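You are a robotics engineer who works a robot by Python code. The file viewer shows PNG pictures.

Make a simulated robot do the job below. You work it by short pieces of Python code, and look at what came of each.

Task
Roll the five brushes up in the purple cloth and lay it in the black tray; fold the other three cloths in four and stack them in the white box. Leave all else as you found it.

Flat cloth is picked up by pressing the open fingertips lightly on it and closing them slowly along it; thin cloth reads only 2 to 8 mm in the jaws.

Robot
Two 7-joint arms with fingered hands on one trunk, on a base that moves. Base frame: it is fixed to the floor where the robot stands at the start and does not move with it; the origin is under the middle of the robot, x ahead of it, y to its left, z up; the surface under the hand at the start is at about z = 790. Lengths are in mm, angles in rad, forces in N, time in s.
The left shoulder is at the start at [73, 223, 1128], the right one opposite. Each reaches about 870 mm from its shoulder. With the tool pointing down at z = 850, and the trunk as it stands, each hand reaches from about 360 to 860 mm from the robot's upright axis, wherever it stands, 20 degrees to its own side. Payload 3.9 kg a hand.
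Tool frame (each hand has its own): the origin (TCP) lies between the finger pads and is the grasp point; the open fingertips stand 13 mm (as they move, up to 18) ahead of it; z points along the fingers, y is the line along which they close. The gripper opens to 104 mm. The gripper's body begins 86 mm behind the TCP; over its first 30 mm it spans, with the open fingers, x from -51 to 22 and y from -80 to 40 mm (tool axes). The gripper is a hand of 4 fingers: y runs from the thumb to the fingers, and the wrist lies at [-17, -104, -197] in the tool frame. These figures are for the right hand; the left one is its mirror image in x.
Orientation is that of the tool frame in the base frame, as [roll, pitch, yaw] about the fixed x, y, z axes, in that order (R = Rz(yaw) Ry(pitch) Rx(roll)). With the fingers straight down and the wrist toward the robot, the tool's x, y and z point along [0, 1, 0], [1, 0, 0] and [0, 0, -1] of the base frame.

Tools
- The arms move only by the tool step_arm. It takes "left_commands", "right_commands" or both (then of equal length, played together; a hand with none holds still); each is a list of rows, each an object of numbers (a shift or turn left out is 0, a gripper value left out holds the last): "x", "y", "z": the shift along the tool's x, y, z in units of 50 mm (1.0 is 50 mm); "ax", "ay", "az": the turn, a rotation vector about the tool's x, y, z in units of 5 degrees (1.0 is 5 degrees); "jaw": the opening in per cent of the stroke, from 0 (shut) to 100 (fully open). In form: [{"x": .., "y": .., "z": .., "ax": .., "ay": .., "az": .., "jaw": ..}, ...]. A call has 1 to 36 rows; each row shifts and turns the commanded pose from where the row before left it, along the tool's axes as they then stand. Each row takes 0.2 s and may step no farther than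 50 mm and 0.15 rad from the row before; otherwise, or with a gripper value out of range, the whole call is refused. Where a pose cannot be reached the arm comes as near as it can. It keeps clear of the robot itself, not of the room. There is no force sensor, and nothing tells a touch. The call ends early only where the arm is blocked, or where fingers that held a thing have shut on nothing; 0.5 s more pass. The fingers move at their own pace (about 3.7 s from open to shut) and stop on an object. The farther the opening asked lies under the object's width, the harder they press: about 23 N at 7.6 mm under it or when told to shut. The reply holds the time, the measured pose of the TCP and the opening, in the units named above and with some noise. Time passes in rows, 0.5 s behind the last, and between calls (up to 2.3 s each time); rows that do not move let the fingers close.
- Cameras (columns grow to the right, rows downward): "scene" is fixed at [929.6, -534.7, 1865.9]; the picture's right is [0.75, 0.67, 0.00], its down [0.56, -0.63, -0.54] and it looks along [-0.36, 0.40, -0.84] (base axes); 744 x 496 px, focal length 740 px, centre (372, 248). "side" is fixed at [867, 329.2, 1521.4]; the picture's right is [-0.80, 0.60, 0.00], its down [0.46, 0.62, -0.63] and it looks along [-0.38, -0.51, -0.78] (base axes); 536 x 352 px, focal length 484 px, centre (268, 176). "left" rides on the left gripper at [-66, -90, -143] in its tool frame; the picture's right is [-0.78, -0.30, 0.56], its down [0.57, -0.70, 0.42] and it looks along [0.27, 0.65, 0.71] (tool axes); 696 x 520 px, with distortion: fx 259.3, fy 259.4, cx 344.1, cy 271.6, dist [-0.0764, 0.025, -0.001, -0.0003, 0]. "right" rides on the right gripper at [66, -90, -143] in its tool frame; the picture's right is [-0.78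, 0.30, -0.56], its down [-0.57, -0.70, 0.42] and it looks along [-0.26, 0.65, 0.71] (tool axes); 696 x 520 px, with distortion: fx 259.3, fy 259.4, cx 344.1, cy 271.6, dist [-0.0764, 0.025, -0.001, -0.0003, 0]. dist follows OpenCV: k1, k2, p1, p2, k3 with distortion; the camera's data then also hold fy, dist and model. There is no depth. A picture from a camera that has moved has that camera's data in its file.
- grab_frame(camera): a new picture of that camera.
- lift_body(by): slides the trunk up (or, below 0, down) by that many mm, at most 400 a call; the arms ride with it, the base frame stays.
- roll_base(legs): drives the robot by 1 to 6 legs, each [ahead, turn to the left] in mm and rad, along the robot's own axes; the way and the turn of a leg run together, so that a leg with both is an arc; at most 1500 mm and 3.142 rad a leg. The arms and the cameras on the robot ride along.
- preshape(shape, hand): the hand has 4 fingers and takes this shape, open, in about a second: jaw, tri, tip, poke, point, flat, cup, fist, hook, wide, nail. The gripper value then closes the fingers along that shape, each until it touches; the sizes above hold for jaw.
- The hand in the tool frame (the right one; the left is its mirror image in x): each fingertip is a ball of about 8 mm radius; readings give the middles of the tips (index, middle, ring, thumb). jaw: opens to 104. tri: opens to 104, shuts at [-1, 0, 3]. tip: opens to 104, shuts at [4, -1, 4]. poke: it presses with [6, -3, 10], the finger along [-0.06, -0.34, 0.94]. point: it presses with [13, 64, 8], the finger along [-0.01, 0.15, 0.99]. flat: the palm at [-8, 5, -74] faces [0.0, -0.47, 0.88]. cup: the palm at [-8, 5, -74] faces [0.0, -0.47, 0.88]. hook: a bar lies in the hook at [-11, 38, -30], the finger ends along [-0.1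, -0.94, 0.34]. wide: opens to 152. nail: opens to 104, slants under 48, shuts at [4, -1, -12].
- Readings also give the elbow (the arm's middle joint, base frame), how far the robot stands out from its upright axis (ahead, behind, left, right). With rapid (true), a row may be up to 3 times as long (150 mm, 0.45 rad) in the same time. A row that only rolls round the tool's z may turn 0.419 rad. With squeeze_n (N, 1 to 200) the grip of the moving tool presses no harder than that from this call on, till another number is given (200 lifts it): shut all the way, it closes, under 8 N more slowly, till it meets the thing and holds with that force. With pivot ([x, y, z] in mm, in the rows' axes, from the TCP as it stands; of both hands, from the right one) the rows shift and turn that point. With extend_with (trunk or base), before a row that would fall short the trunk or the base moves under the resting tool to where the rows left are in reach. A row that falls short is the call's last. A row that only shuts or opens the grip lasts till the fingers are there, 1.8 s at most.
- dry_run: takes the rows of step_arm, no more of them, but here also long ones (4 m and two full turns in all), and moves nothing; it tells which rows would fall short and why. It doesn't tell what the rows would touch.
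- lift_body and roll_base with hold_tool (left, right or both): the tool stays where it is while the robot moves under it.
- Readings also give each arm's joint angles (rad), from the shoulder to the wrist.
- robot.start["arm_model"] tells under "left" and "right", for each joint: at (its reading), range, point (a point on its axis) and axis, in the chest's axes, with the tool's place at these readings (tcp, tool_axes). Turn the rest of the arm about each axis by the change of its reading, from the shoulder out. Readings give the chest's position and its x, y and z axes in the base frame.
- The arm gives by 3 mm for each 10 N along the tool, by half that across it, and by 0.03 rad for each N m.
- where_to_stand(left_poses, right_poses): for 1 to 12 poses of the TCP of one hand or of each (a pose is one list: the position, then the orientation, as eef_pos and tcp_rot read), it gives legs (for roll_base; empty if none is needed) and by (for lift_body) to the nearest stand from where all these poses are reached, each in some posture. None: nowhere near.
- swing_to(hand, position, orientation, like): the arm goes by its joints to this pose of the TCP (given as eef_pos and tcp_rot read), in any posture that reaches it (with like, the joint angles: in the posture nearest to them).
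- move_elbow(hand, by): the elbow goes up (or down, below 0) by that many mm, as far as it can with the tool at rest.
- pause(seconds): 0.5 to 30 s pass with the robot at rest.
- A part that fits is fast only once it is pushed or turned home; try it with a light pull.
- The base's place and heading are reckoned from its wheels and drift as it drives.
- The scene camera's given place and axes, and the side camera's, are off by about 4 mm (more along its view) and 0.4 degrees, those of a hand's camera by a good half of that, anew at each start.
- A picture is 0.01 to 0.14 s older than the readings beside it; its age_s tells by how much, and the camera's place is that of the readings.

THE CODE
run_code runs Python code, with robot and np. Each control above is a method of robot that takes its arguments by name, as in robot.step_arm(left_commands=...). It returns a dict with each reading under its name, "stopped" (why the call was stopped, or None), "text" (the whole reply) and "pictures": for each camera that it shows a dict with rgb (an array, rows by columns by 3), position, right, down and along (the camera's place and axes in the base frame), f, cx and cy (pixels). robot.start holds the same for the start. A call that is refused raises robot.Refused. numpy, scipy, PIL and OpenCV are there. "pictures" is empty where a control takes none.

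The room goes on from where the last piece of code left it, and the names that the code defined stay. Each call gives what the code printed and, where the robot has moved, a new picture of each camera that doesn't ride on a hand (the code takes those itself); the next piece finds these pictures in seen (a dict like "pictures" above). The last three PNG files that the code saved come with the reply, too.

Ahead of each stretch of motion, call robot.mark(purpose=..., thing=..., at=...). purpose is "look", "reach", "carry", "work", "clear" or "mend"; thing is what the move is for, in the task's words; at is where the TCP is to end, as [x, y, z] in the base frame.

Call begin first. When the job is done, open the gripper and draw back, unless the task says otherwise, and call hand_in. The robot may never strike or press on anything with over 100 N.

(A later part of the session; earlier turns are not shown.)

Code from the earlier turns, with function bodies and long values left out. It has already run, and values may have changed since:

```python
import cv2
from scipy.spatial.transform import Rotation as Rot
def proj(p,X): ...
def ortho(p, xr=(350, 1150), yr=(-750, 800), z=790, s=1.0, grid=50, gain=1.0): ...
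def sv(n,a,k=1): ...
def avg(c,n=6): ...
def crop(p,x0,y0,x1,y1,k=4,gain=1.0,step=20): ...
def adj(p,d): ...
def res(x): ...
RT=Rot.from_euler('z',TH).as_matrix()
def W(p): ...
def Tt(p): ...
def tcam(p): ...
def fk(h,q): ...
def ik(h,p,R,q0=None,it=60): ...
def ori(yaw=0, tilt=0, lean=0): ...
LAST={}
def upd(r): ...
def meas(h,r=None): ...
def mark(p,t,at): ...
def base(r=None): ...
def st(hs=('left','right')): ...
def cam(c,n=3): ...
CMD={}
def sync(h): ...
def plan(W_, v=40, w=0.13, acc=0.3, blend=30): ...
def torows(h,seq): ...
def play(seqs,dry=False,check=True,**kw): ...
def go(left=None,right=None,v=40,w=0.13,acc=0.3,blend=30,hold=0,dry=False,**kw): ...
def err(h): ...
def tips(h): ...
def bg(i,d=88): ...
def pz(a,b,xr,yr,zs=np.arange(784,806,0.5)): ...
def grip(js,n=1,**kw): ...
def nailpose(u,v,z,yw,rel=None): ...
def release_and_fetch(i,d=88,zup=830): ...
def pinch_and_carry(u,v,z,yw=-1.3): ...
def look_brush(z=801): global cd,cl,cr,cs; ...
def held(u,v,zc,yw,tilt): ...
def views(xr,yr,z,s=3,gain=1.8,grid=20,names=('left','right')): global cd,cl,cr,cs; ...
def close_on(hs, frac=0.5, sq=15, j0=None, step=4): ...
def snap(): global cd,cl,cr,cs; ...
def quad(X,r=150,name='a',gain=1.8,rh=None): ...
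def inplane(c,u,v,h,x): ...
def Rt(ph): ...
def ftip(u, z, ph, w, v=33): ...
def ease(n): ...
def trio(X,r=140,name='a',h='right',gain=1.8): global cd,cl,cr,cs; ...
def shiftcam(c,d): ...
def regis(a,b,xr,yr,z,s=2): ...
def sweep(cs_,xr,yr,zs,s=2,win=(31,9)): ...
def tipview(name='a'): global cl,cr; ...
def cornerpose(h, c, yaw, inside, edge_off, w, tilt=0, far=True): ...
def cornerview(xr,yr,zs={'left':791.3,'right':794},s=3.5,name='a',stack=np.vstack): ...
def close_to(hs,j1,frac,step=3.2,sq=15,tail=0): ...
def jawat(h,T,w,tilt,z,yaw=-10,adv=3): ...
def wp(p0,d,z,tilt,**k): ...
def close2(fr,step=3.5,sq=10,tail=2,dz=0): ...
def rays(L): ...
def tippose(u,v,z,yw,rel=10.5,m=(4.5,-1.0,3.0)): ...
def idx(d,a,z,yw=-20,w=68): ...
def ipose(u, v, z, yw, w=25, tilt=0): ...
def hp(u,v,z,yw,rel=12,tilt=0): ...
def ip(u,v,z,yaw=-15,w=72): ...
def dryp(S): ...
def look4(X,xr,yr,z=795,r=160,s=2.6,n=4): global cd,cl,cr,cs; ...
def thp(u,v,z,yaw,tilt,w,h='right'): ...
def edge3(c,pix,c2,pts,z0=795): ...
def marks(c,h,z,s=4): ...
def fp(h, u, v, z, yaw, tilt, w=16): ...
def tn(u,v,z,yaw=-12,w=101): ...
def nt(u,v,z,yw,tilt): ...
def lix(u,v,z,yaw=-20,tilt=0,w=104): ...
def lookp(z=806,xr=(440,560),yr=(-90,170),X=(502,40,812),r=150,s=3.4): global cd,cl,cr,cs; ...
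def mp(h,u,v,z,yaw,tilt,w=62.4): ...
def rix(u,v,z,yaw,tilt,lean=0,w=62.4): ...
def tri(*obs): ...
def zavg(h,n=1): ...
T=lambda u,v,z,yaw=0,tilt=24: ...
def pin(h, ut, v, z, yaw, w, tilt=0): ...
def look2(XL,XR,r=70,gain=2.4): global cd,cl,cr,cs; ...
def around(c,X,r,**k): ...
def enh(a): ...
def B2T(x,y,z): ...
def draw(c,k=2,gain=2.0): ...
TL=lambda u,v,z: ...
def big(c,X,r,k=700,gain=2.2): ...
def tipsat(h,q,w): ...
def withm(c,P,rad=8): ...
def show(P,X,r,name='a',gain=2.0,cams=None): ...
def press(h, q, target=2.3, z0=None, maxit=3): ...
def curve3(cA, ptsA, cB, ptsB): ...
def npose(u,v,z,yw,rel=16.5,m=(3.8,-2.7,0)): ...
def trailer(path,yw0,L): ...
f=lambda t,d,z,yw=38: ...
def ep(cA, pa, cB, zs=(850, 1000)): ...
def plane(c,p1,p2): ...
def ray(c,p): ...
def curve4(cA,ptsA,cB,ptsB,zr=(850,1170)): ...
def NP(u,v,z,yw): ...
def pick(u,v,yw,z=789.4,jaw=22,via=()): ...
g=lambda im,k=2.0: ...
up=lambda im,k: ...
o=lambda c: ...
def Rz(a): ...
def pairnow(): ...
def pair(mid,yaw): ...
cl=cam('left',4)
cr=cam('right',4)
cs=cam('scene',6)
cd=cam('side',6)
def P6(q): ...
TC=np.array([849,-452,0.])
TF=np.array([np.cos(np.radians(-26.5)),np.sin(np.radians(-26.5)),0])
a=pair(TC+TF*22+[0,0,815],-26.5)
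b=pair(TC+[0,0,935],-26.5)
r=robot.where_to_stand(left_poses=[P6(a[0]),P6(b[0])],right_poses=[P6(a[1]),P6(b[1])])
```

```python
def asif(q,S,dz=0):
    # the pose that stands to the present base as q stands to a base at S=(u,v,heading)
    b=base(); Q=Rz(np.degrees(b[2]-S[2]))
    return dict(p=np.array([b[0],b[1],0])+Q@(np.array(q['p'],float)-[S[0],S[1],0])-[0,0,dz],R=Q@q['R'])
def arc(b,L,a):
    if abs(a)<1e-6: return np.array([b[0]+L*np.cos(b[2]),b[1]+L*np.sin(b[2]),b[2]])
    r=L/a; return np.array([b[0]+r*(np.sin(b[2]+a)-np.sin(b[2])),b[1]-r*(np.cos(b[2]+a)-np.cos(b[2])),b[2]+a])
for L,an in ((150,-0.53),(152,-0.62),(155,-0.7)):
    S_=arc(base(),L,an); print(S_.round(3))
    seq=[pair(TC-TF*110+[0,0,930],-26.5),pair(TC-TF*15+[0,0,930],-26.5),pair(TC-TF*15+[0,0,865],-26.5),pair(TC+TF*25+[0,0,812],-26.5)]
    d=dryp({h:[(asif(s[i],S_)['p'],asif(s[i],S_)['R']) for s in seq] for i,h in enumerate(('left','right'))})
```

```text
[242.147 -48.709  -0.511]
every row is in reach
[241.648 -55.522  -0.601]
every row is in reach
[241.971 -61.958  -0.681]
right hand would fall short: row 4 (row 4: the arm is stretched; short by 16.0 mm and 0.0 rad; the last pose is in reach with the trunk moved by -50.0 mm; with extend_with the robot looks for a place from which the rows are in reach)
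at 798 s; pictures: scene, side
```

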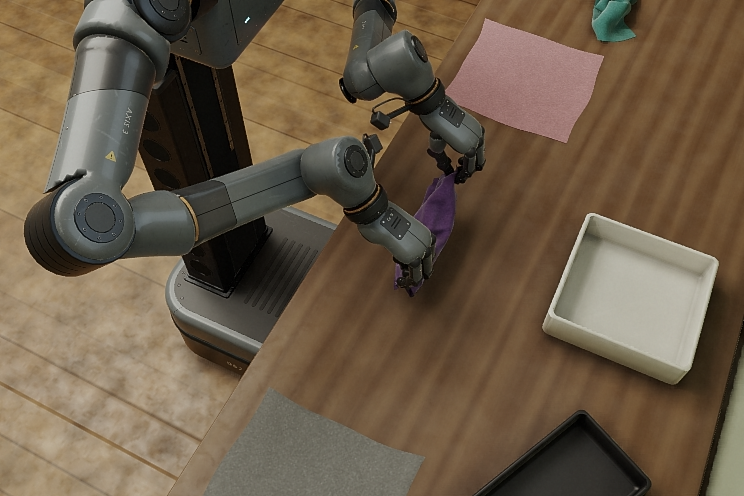

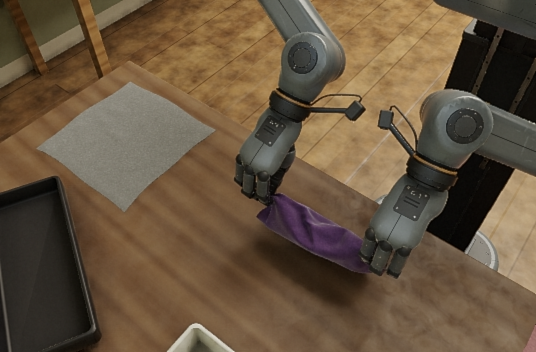

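```python
mark('carry','purple roll',(585,-345,892))
r=upd(robot.roll_base(legs=[[150,-0.53]])); print(r['stopped'])
for h in ('left','right'): CMD[h]=sync(h)
st(); print(LAST['left_fingertips'],LAST['right_fingertips']); print(pairnow())
cl=cam('left',4); cr=cam('right',4); cs=cam('scene',4); cd=cam('side',4)
o=lambda c:ortho(c,(680,1020),(-660,-240),833,1.6,gain=2.5)
sv('c',np.vstack([np.hstack([o(cl),o(cr)]),np.hstack([o(cs),o(cd)])]))
sv('a',np.hstack([g(cl['rgb']),g(cr['rgb'])]))
```

```text
None
left [ 620.7 -272.9  891.9] rot [  0.   -0.7 -27.5] w 9.7 jaw q [ 0.23  0.32 -1.03  2.03 -0.24 -1.59  1.14]
right [ 532.  -441.   893.2] rot [  0.2  -0.6 -33.7] w 5.9 jaw q [ 0.62  1.39 -1.39  2.37  0.14 -1.09  1.68]
t 800.4 base [240.074 -48.26   -0.52 ] chest z 1259.6 stopped None
[[-8.4, 11.9, 3.4], [11.0, 11.0, 2.9], [29.8, 7.6, 0.1], [-0.8, -4.0, 0.4]] [[7.7, 10.8, 3.8], [-11.6, 5.8, 1.9], [-30.5, 6.1, 0.2], [-1.2, -0.4, -0.7]]
(array([ 576.56791806, -356.84133928,  892.69227746]), np.float64(-27.967222754897442))
at 801 s; pictures: scene, side, c.png, a.png
```

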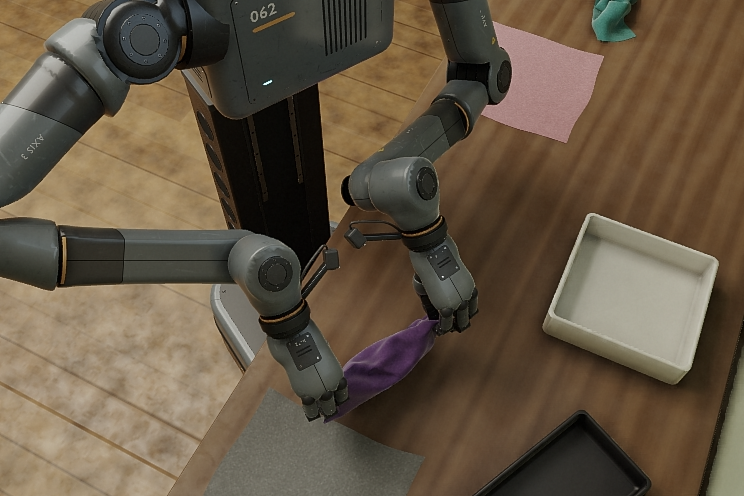

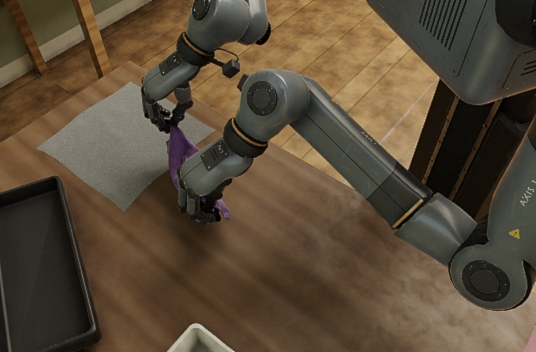

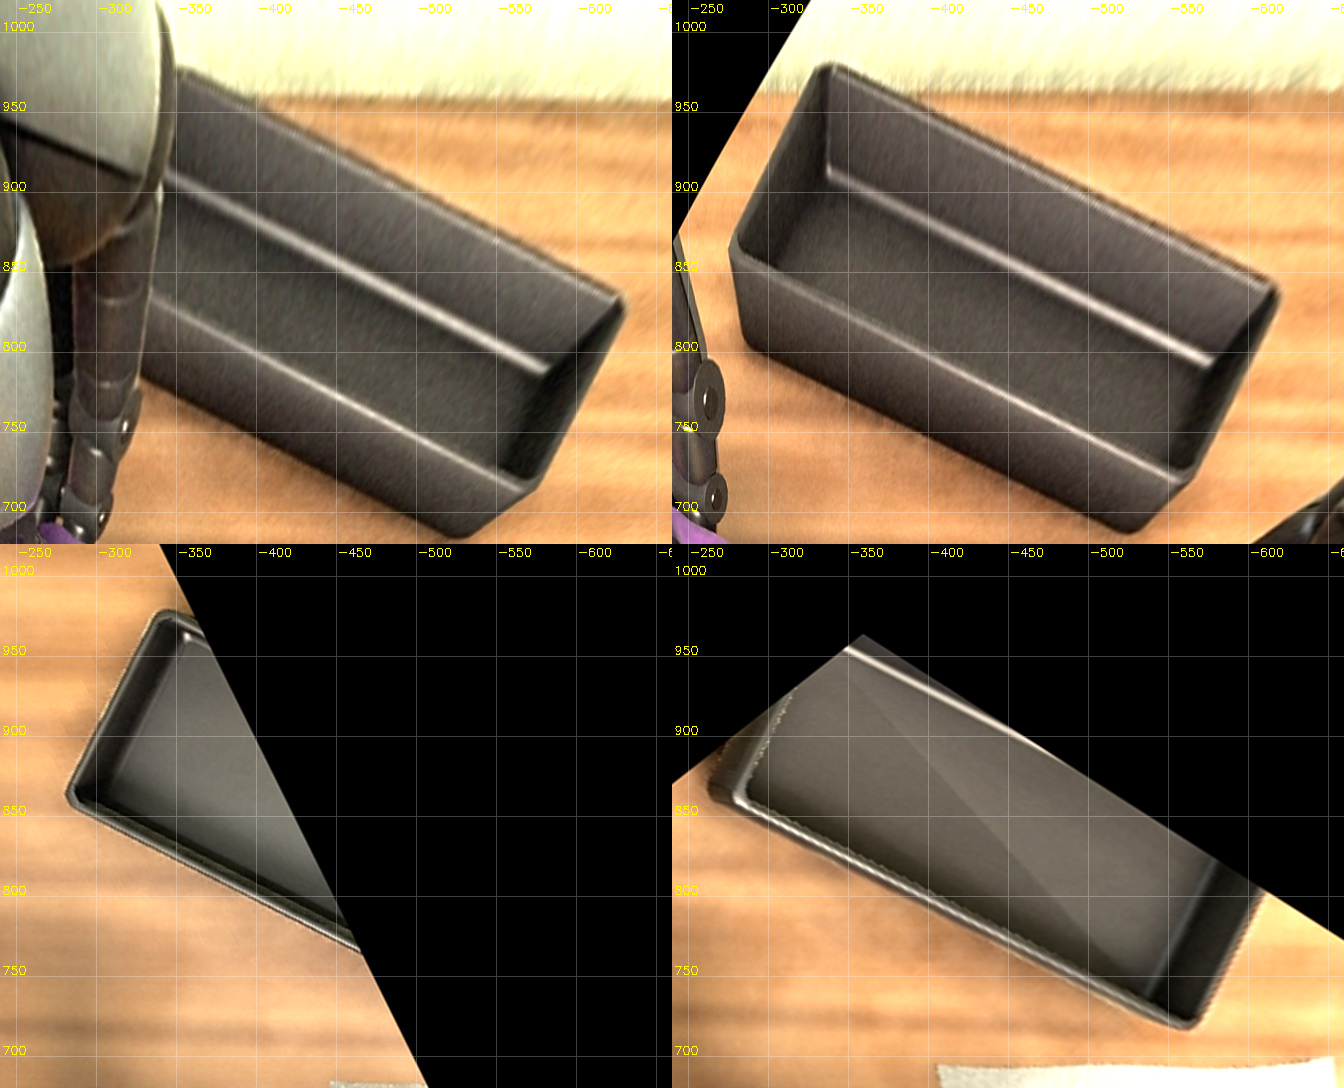

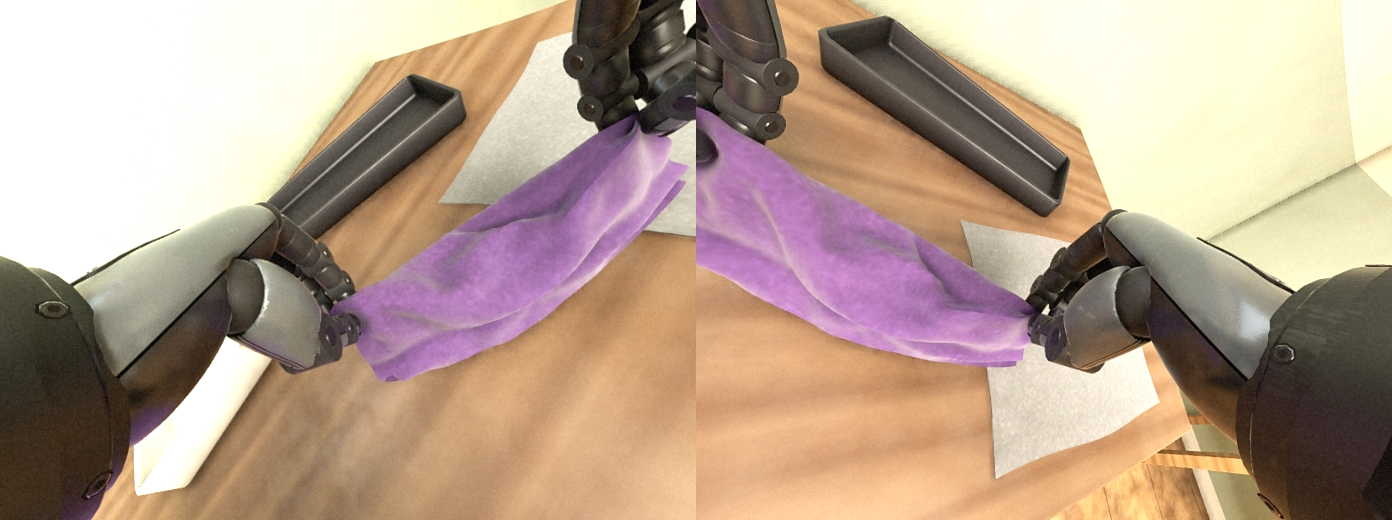

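```python
TC=np.array([848,-453,0.])
seq=[pair((640,-372,925),-27.5),pair(TC-TF*95+[0,0,940],-26.5),pair(TC-TF*4+[0,0,938],-26.5),pair(TC-TF*6+[0,0,900],-26.5),pair(TC-TF*10+[0,0,876],-26.5)]
mark('carry','purple roll into the black tray',seq[-1][1]['p'])
L_=[dict(**s[0]) for s in seq]; L_[3]['v']=12; L_[4]['v']=9
go(left=L_,right=[dict(**s[1]) for s in seq],v=22,blend=30,acc=0.22)
st(); print(LAST['left_fingertips'],LAST['right_fingertips']); print(pairnow())
cl=cam('left',4); cr=cam('right',4); cs=cam('scene',4); cd=cam('side',4)
quad(TC+[0,0,820],r=190,name='b',gain=2.4)
```

```text
left [ 881.3 -364.   875.4] rot [ -0.1  -0.7 -26.1] w 9.7 jaw q [ 0.8   0.22 -0.8   1.1   0.2  -1.1   0.96]
right [ 796.8 -534.8  876.1] rot [  0.3  -0.8 -32.2] w 5.9 jaw q [ 1.04  0.7  -1.36  1.28  0.66 -0.84  1.21]
t 805.4 base [240.171 -48.286  -0.52 ] chest z 1260.4 stopped None
[[-8.4, 11.9, 3.4], [11.0, 11.0, 2.9], [29.8, 7.6, 0.1], [-0.8, -4.0, 0.4]] [[7.7, 10.8, 3.8], [-11.6, 5.8, 1.9], [-30.5, 6.1, 0.2], [-1.2, -0.4, -0.7]]
(array([ 839.05065638, -448.53802187,  876.        ]), np.float64(-26.50000000000001))
at 805 s; pictures: scene, side, b.png
```

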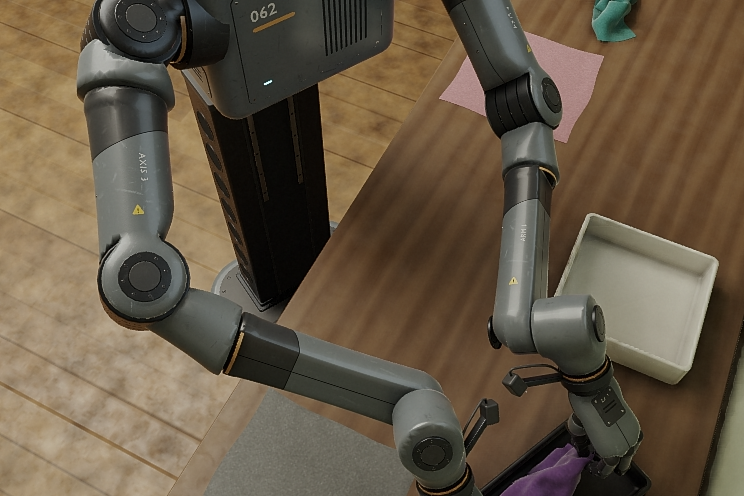

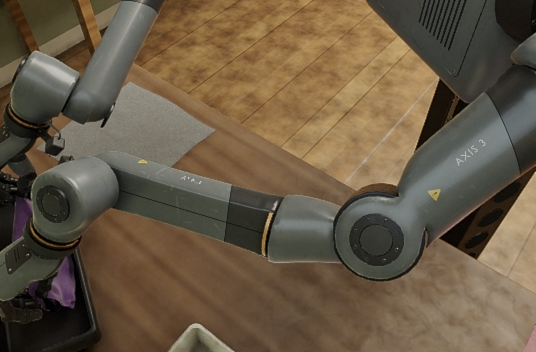

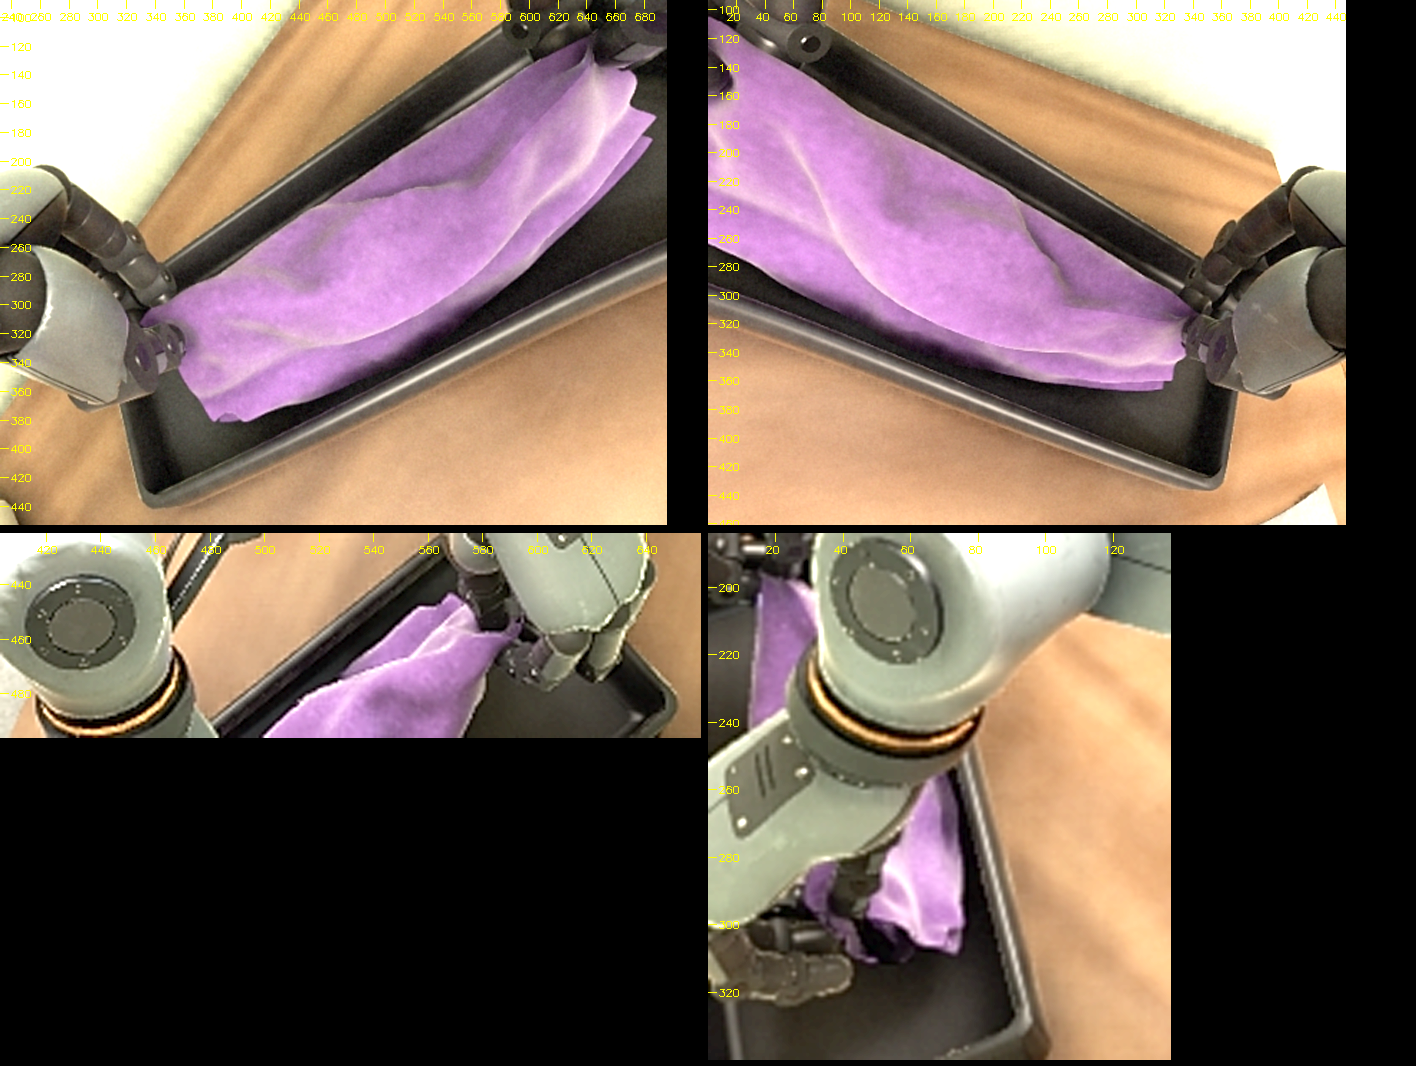

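```python
seq=[pair(TC+TF*a+[0,0,z],-26.5) for a,z in ((-9,866),(4,859),(19,846),(27,830),(28,820))]
mark('carry','purple roll into the black tray',seq[-1][1]['p'])
go(left=[dict(**s[0]) for s in seq],right=[dict(**s[1]) for s in seq],v=9,blend=10)
st(); print(LAST['left_fingertips'],LAST['right_fingertips']); print(zavg('left'),zavg('right'))
cl=cam('left',4); cr=cam('right',4); cs=cam('scene',4); cd=cam('side',4)
quad(TC+[0,0,815],r=170,name='b',gain=2.4)
def rortho(c,C,yaw,hx,hy,z,s=2.0,gain=2.4,grid=20):
    f=np.array([np.cos(np.radians(yaw)),np.sin(np.radians(yaw)),0]); l=np.array([-f[1],f[0],0])
    xs=np.arange(hx,-hx,-1/s); ys=np.arange(hy,-hy,-1/s); Y,X=np.meshgrid(ys,xs)
    P=np.array([C[0],C[1],z])+X[...,None]*f+Y[...,None]*l
    uv=np.nan_to_num(proj(c,P),nan=-100).astype(np.float32)
    im=g(cv2.remap(c['rgb'],uv[...,0]-0.5,uv[...,1]-0.5,cv2.INTER_CUBIC),gain)
    if grid:
        ov=im.copy()
        for x in range(-(int(hx)//grid)*grid,int(hx),grid):
            r=int((hx-x)*s); cv2.line(ov,(0,r),(im.shape[1],r),(255,255,255),1)
        for y in range(-(int(hy)//grid)*grid,int(hy),grid):
            cc=int((hy-y)*s); cv2.line(ov,(cc,0),(cc,im.shape[0]),(255,255,255),1)
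        im=cv2.addWeighted(ov,0.2,im,0.8,0)
        for x in range(-(int(hx)//grid)*grid,int(hx),grid): cv2.putText(im,str(x),(2,int((hx-x)*s)-2),0,0.38,(255,255,0),1)
        for y in range(-(int(hy)//grid)*grid,int(hy),grid): cv2.putText(im,str(y),(int((hy-y)*s)+1,12),0,0.35,(255,255,0),1)
    return im
def trayview(z=812,name='c'):
    o=lambda c:rortho(c,TC,-26.5,90,175,z)
    sv(name,np.vstack([np.hstack([o(cl),o(cr)]),np.hstack([o(cs),o(cd)])]))
trayview()
```

```text
left [ 915.2 -380.8  819.5] rot [ -0.1  -0.7 -26.1] w 9.7 jaw q [ 0.97  0.05 -0.86  0.53  0.28 -0.78  0.94]
right [ 830.7 -551.6  820.5] rot [  0.3  -0.7 -32.2] w 5.9 jaw q [ 1.05  0.43 -1.4   0.8   0.75 -0.65  1.06]
t 807.7 base [240.171 -48.286  -0.52 ] chest z 1260.3 stopped None
[[-8.4, 11.9, 3.4], [11.0, 11.0, 2.9], [29.8, 7.6, 0.1], [-0.8, -4.0, 0.4]] [[7.7, 10.8, 3.8], [-11.6, 5.8, 1.9], [-30.5, 6.1, 0.2], [-1.2, -0.4, -0.7]]
[-0.19931495 -0.12598884  0.07191154] [-0.08229869 -1.31325953 -0.07191154]
at 808 s; pictures: scene, side, b.png, c.png
```

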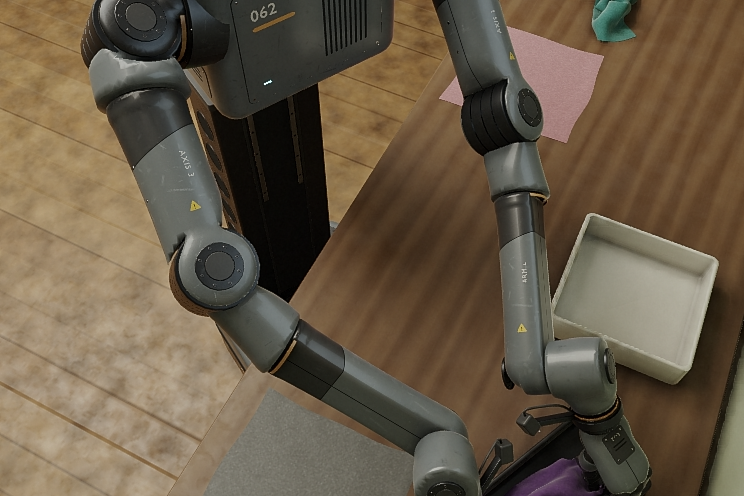

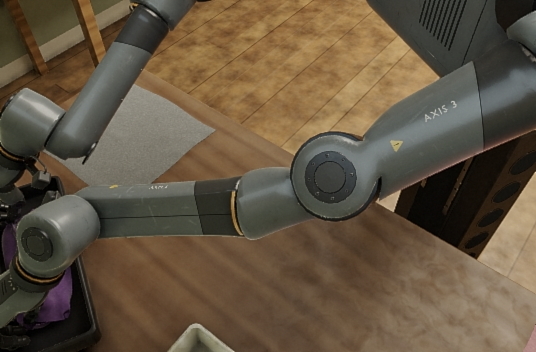

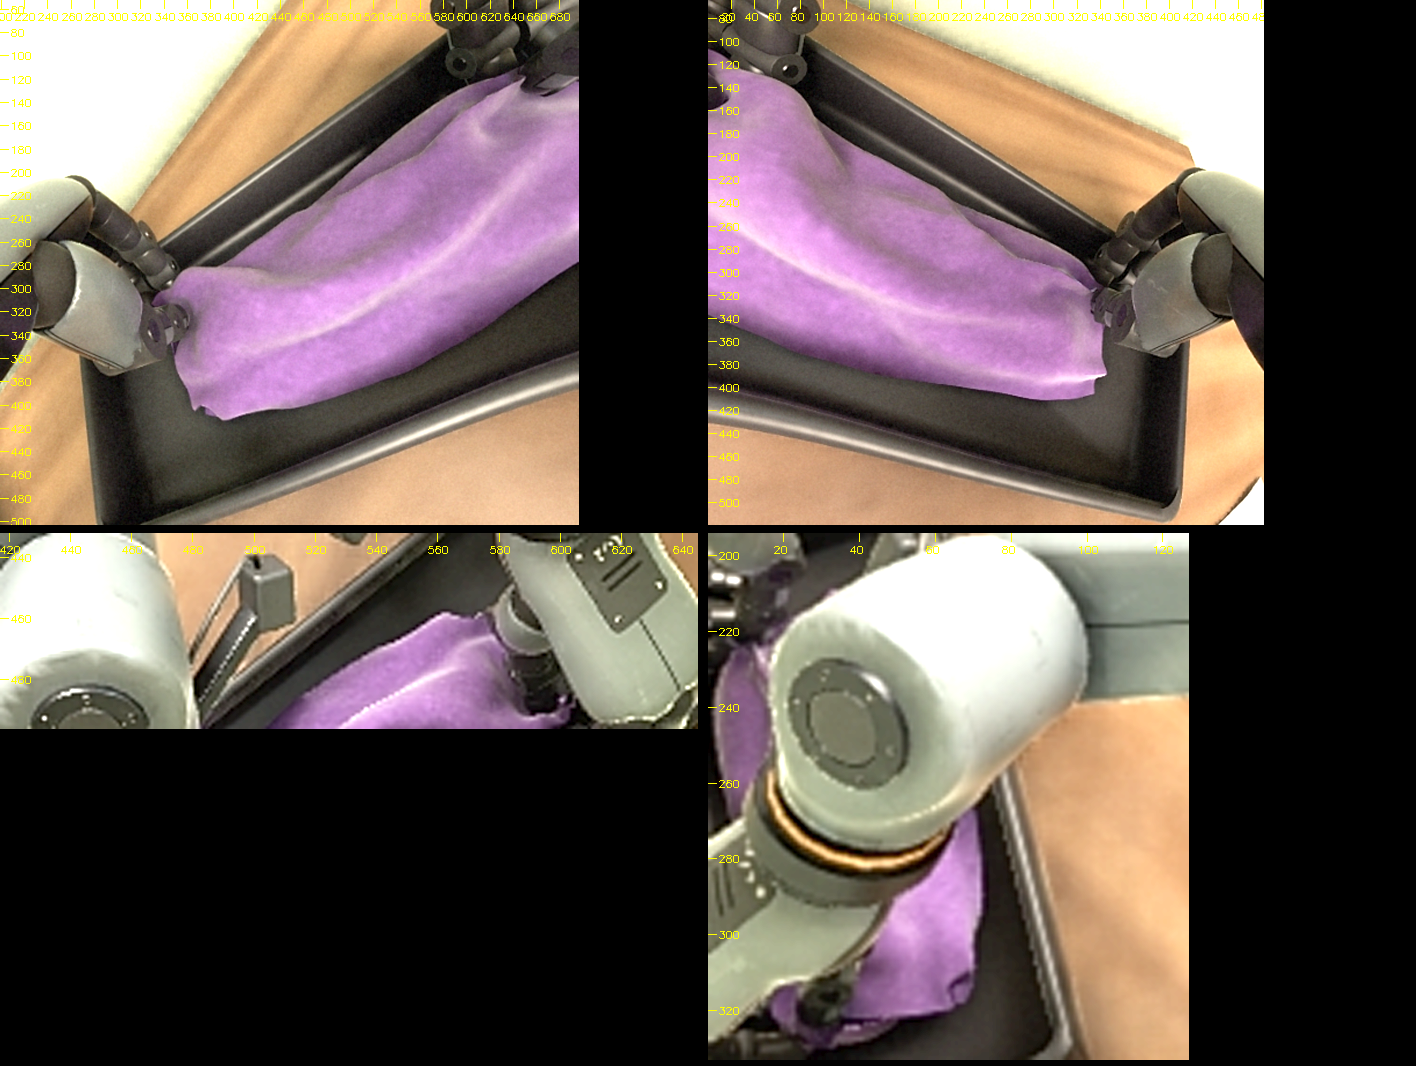

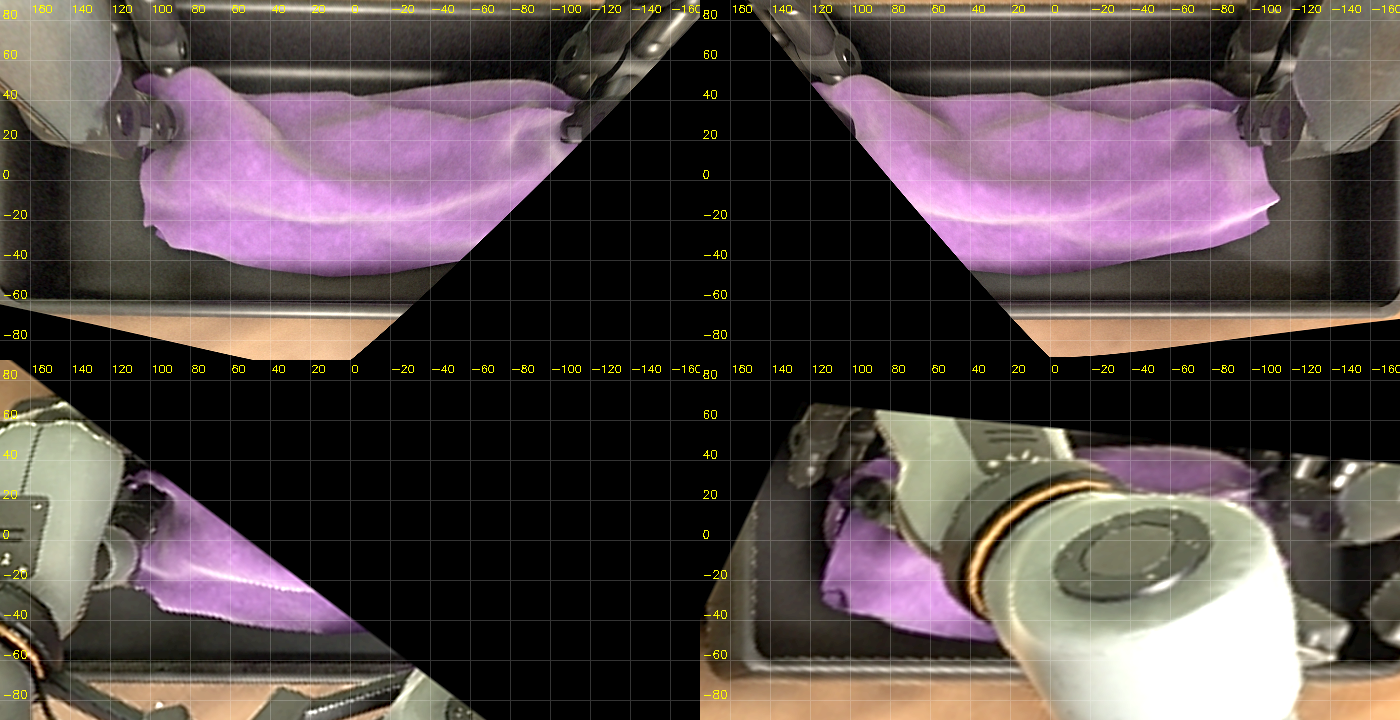

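```python
TLv=np.array([-TF[1],TF[0],0])
pl,pr=CMD['left'][0].copy(),CMD['right'][0].copy()
mark('clear','purple roll in the black tray',pr+[0,0,70]-TF*30)
grip({'left':20,'right':20},3)
go(left=[dict(p=pl+TLv*7-TF*2+[0,0,12],v=7),dict(p=pl+TLv*10-TF*4+[0,0,40]),dict(p=pl+TLv*10-TF*28+[0,0,72])],right=[dict(p=pr-TLv*7-TF*2+[0,0,12]),dict(p=pr-TLv*10-TF*4+[0,0,40]),dict(p=pr-TLv*10-TF*28+[0,0,72])],v=18,blend=12)
st()
cl=cam('left',4); cr=cam('right',4); cs=cam('scene',4); cd=cam('side',4)
quad(TC+[0,0,815],r=150,name='b',gain=2.4); trayview()
```

```text
left [ 894.4 -358.8  890.3] rot [ -0.1  -0.7 -26.1] w 19.1 jaw q [ 0.81  0.23 -0.76  1.1   0.22 -1.12  0.91]
right [ 800.7 -547.7  892.1] rot [  0.3  -0.8 -32.3] w 21.1 jaw q [ 1.07  0.72 -1.35  1.27  0.7  -0.84  1.17]
t 811.3 base [240.171 -48.286  -0.52 ] chest z 1259.9 stopped None
at 811 s; pictures: scene, side, b.png, c.png
```

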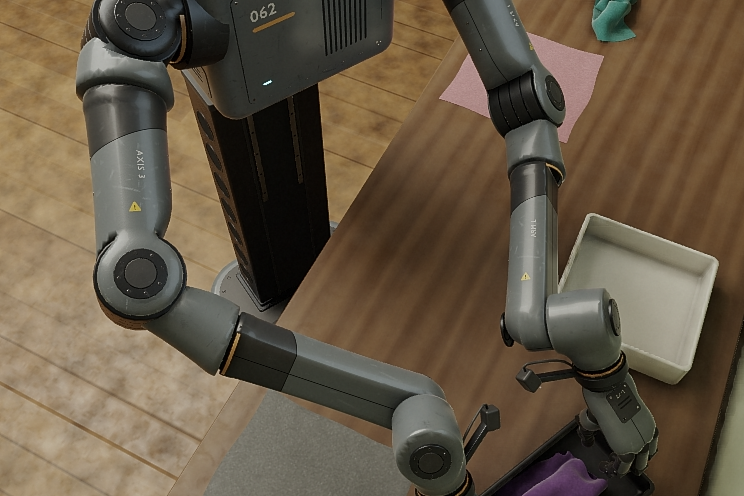

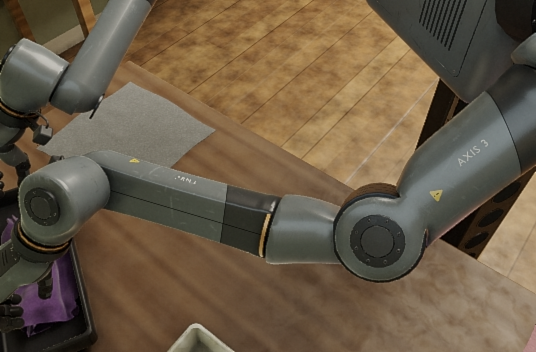

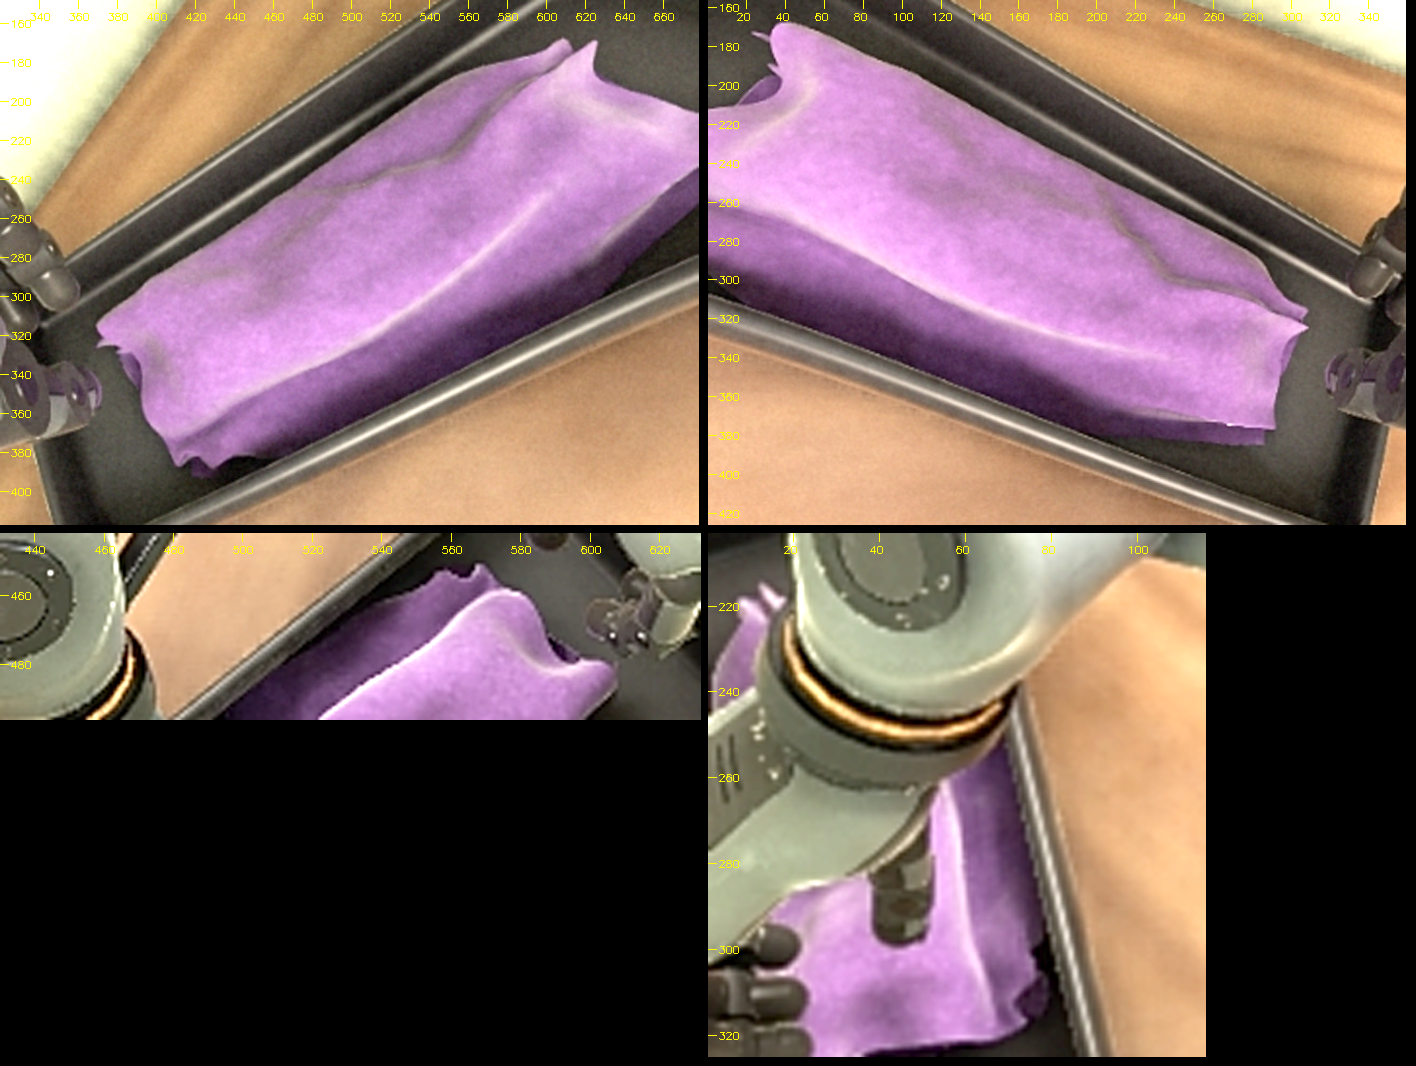

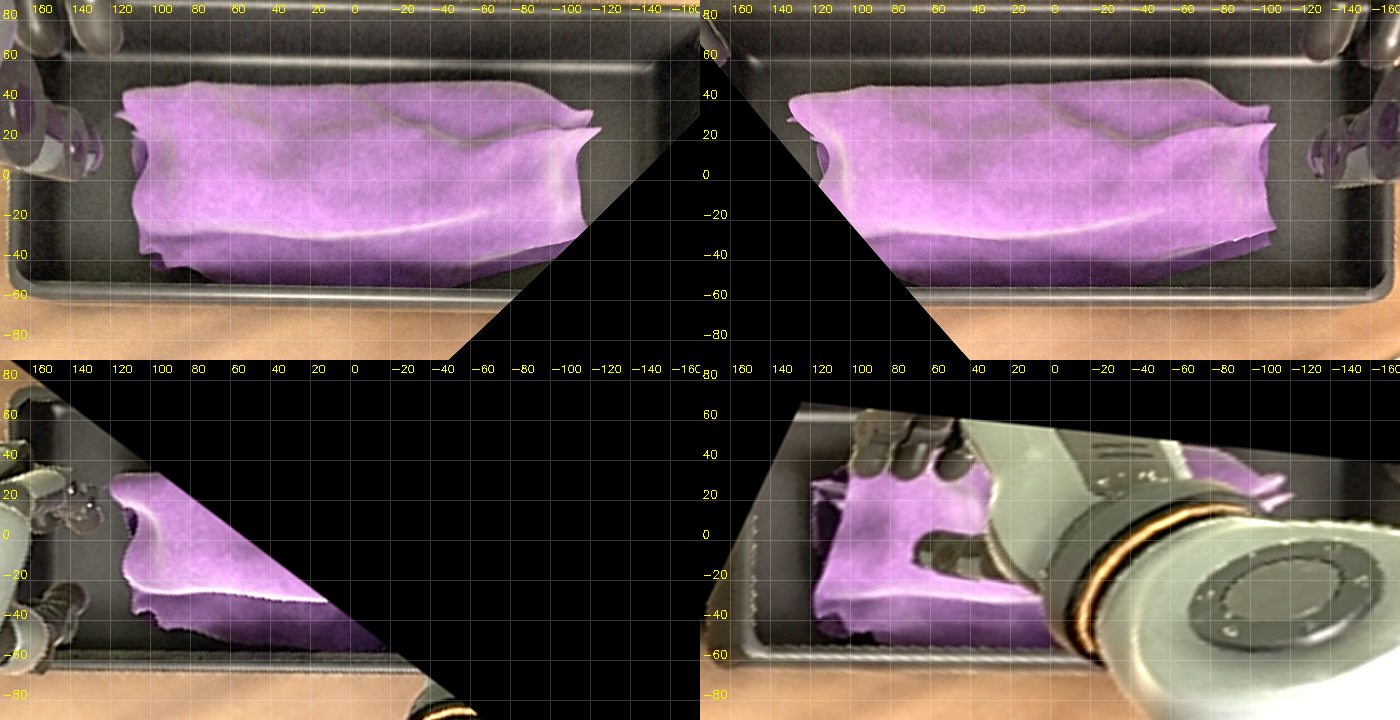

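```python
cl=cam('left',12); cr=cam('right',12); cs=cam('scene',8); cd=cam('side',12)
def rmap(c,C,yaw,hx,hy,z,s):
    f=np.array([np.cos(np.radians(yaw)),np.sin(np.radians(yaw)),0]); l=np.array([-f[1],f[0],0])
    xs=np.arange(hx,-hx,-1/s); ys=np.arange(hy,-hy,-1/s); Y,X=np.meshgrid(ys,xs)
    P=np.array([C[0],C[1],z])+X[...,None]*f+Y[...,None]*l
    uv=np.nan_to_num(proj(c,P),nan=-100).astype(np.float32)
    return cv2.remap(c['rgb'].astype(np.float32),uv[...,0]-0.5,uv[...,1]-0.5,cv2.INTER_CUBIC)
def hp(im,a=1.0,b=5):
    x=np.log(np.clip(im.mean(2),3,255)); return cv2.GaussianBlur(x,(0,0),a)-cv2.GaussianBlur(x,(0,0),b)
def sweep(c1,c2,C,yaw,hx,hy,zs,s=2.0,off=(0,0),win=9):
    sc=[]
    for z in zs:
        A=hp(rmap(c1,C,yaw,hx,hy,z,s)); B=hp(rmap(c2,np.array(C[:2])+off,yaw,hx,hy,z,s)); G=lambda x:cv2.GaussianBlur(x,(0,0),win)
        sc.append(G(A*B)/np.sqrt(G(A*A)*G(B*B)+1e-12))
    sc=np.array(sc); return np.array(zs)[sc.argmax(0)],sc.max(0)
# offset between the two hand cameras from the wood grain and the tray's edges
A=rortho(cl,TC,-26.5,110,190,833,s=2,grid=0); B=rortho(cr,TC,-26.5,110,190,833,s=2,grid=0)
sv('a',np.vstack([A,B]))
quad(TC+TLv*108+[0,0,812],r=60,name='b',gain=3.2)
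```

```text
at 811 s; pictures: a.png, b.png
```

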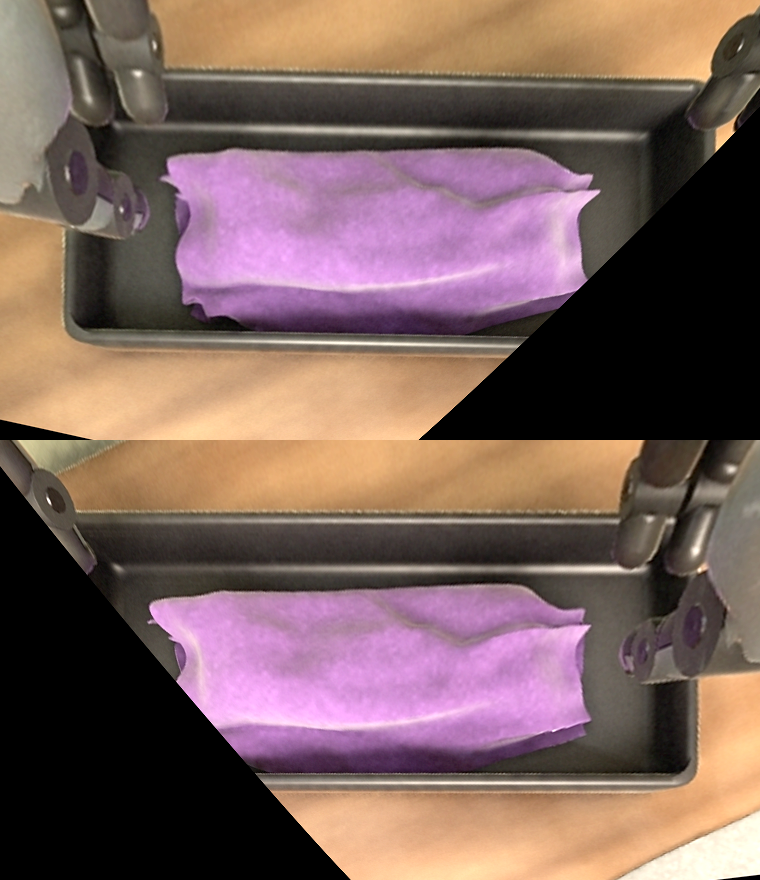

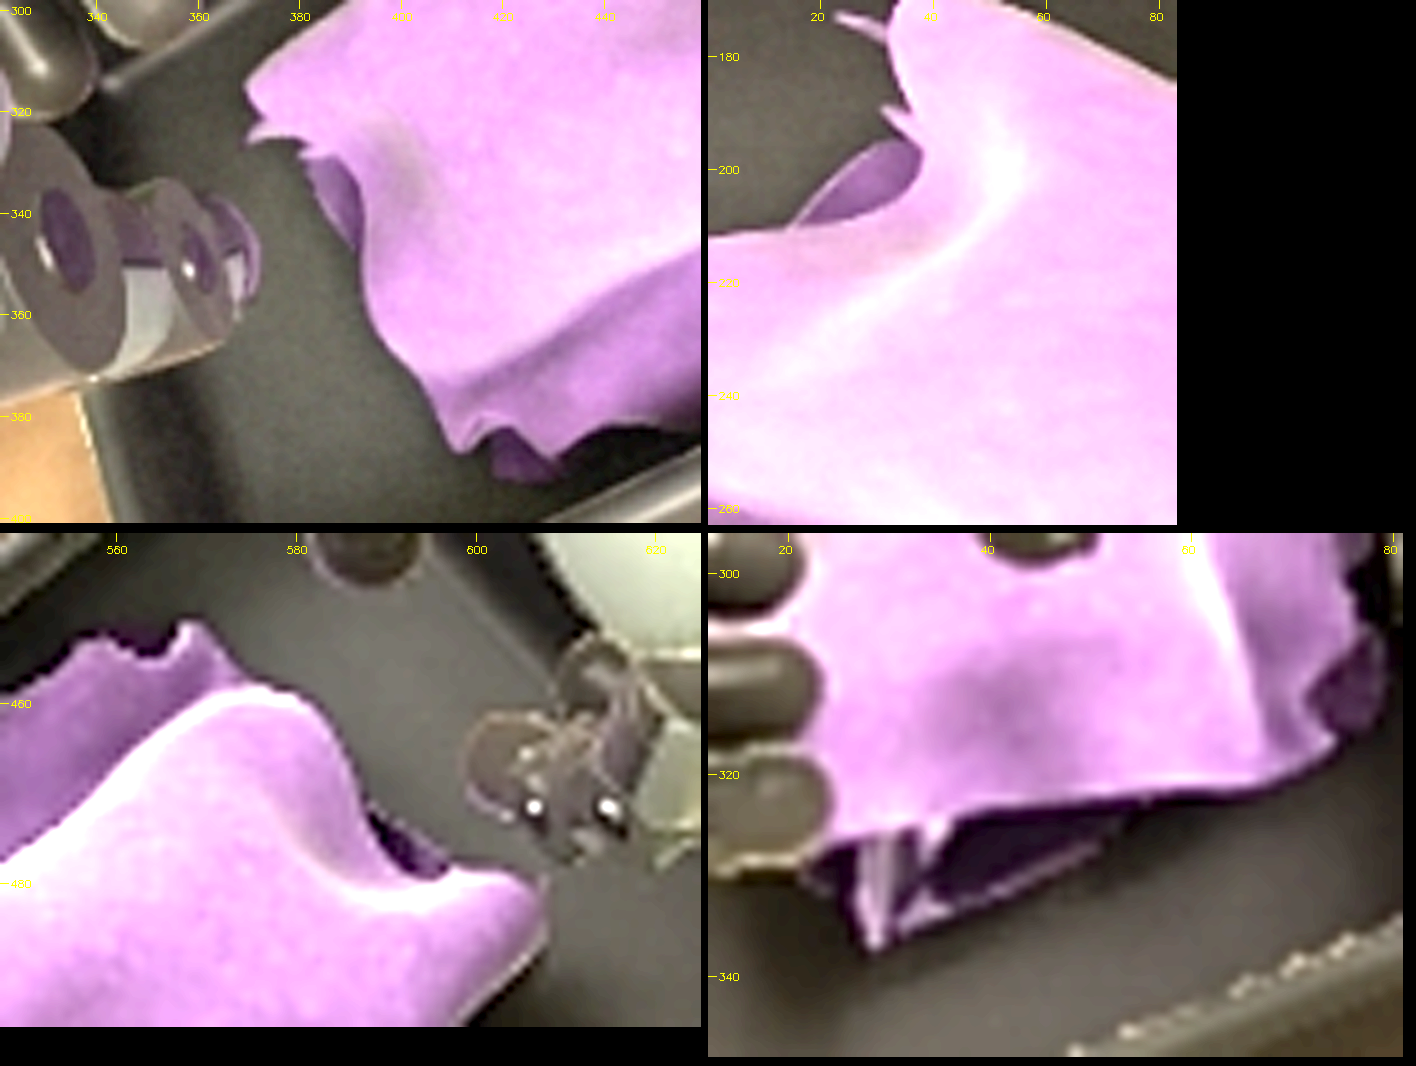

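```python
zs=np.arange(792,856,1.0)
best=None
for df in (-1.5,-1,-0.5,0,0.5,1,1.5):
    Z,Sc=sweep(cl,cr,TC,-26.5,70,130,zs[::2],s=1.5,off=(TLv*7.5+TF*df)[:2],win=9)
    m=Sc[40:150,60:320].mean(); print(df,m.round(3),end='; ')
    if best is None or m>best[0]: best=(m,df)
Z,Sc=sweep(cl,cr,TC,-26.5,70,130,zs,s=2,off=(TLv*7.5+TF*best[1])[:2],win=11)
print()
np.set_printoptions(linewidth=200)
print('fwd  ',list(range(90,-100,-15)))
for x in range(50,-60,-6):
    print(x,[int(Z[int((70-x)*2),int((130-y)*2)]) if Sc[int((70-x)*2),int((130-y)*2)]>0.45 else 0 for y in range(90,-100,-15)])
im=cv2.applyColorMap(np.clip((Z-795)*5,0,255).astype(np.uint8),cv2.COLORMAP_JET)[...,::-1].copy(); im[Sc<0.4]=0
sv('a',up(np.vstack([im,rortho(cl,TC,-26.5,70,130,822,s=2)]),2))
```

```text
-1.5 0.57; -1 0.652; -0.5 0.72; 0 0.768; 0.5 0.792; 1 0.787; 1.5 0.747; 
fwd   [90, 75, 60, 45, 30, 15, 0, -15, -30, -45, -60, -75, -90]
50 [838, 838, 837, 836, 833, 827, 821, 810, 801, 796, 793, 794, 816]
44 [843, 845, 843, 840, 837, 832, 821, 813, 808, 804, 801, 804, 821]
38 [852, 853, 851, 847, 840, 835, 821, 818, 815, 812, 810, 812, 825]
32 [855, 855, 855, 847, 839, 837, 823, 823, 821, 820, 819, 820, 827]
26 [0, 0, 855, 845, 841, 839, 826, 829, 825, 826, 827, 0, 828]
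20 [0, 0, 848, 847, 845, 847, 840, 845, 828, 829, 831, 0, 829]
14 [0, 0, 849, 851, 850, 852, 851, 829, 831, 833, 837, 0, 0]
8 [0, 0, 853, 855, 855, 855, 829, 829, 832, 836, 842, 0, 0]
2 [0, 0, 0, 834, 830, 830, 830, 830, 832, 836, 841, 834, 0]
-4 [0, 0, 0, 835, 832, 830, 830, 830, 831, 835, 841, 832, 0]
-10 [0, 0, 0, 835, 833, 831, 830, 830, 831, 833, 833, 832, 0]
-16 [0, 796, 807, 832, 832, 830, 830, 830, 830, 832, 831, 0, 0]
-22 [0, 794, 823, 829, 814, 830, 829, 829, 830, 832, 822, 822, 0]
-28 [0, 794, 818, 827, 818, 818, 829, 828, 830, 833, 816, 821, 0]
-34 [0, 796, 806, 827, 819, 818, 832, 832, 799, 792, 818, 822, 0]
-40 [0, 0, 0, 831, 825, 825, 846, 805, 804, 804, 825, 821, 821]
-46 [0, 0, 0, 838, 838, 832, 835, 821, 808, 807, 809, 820, 0]
-52 [0, 0, 0, 0, 848, 839, 832, 825, 815, 810, 807, 792, 0]
-58 [0, 0, 0, 0, 845, 839, 831, 825, 815, 808, 801, 792, 0]
at 811 s; pictures: a.png
```

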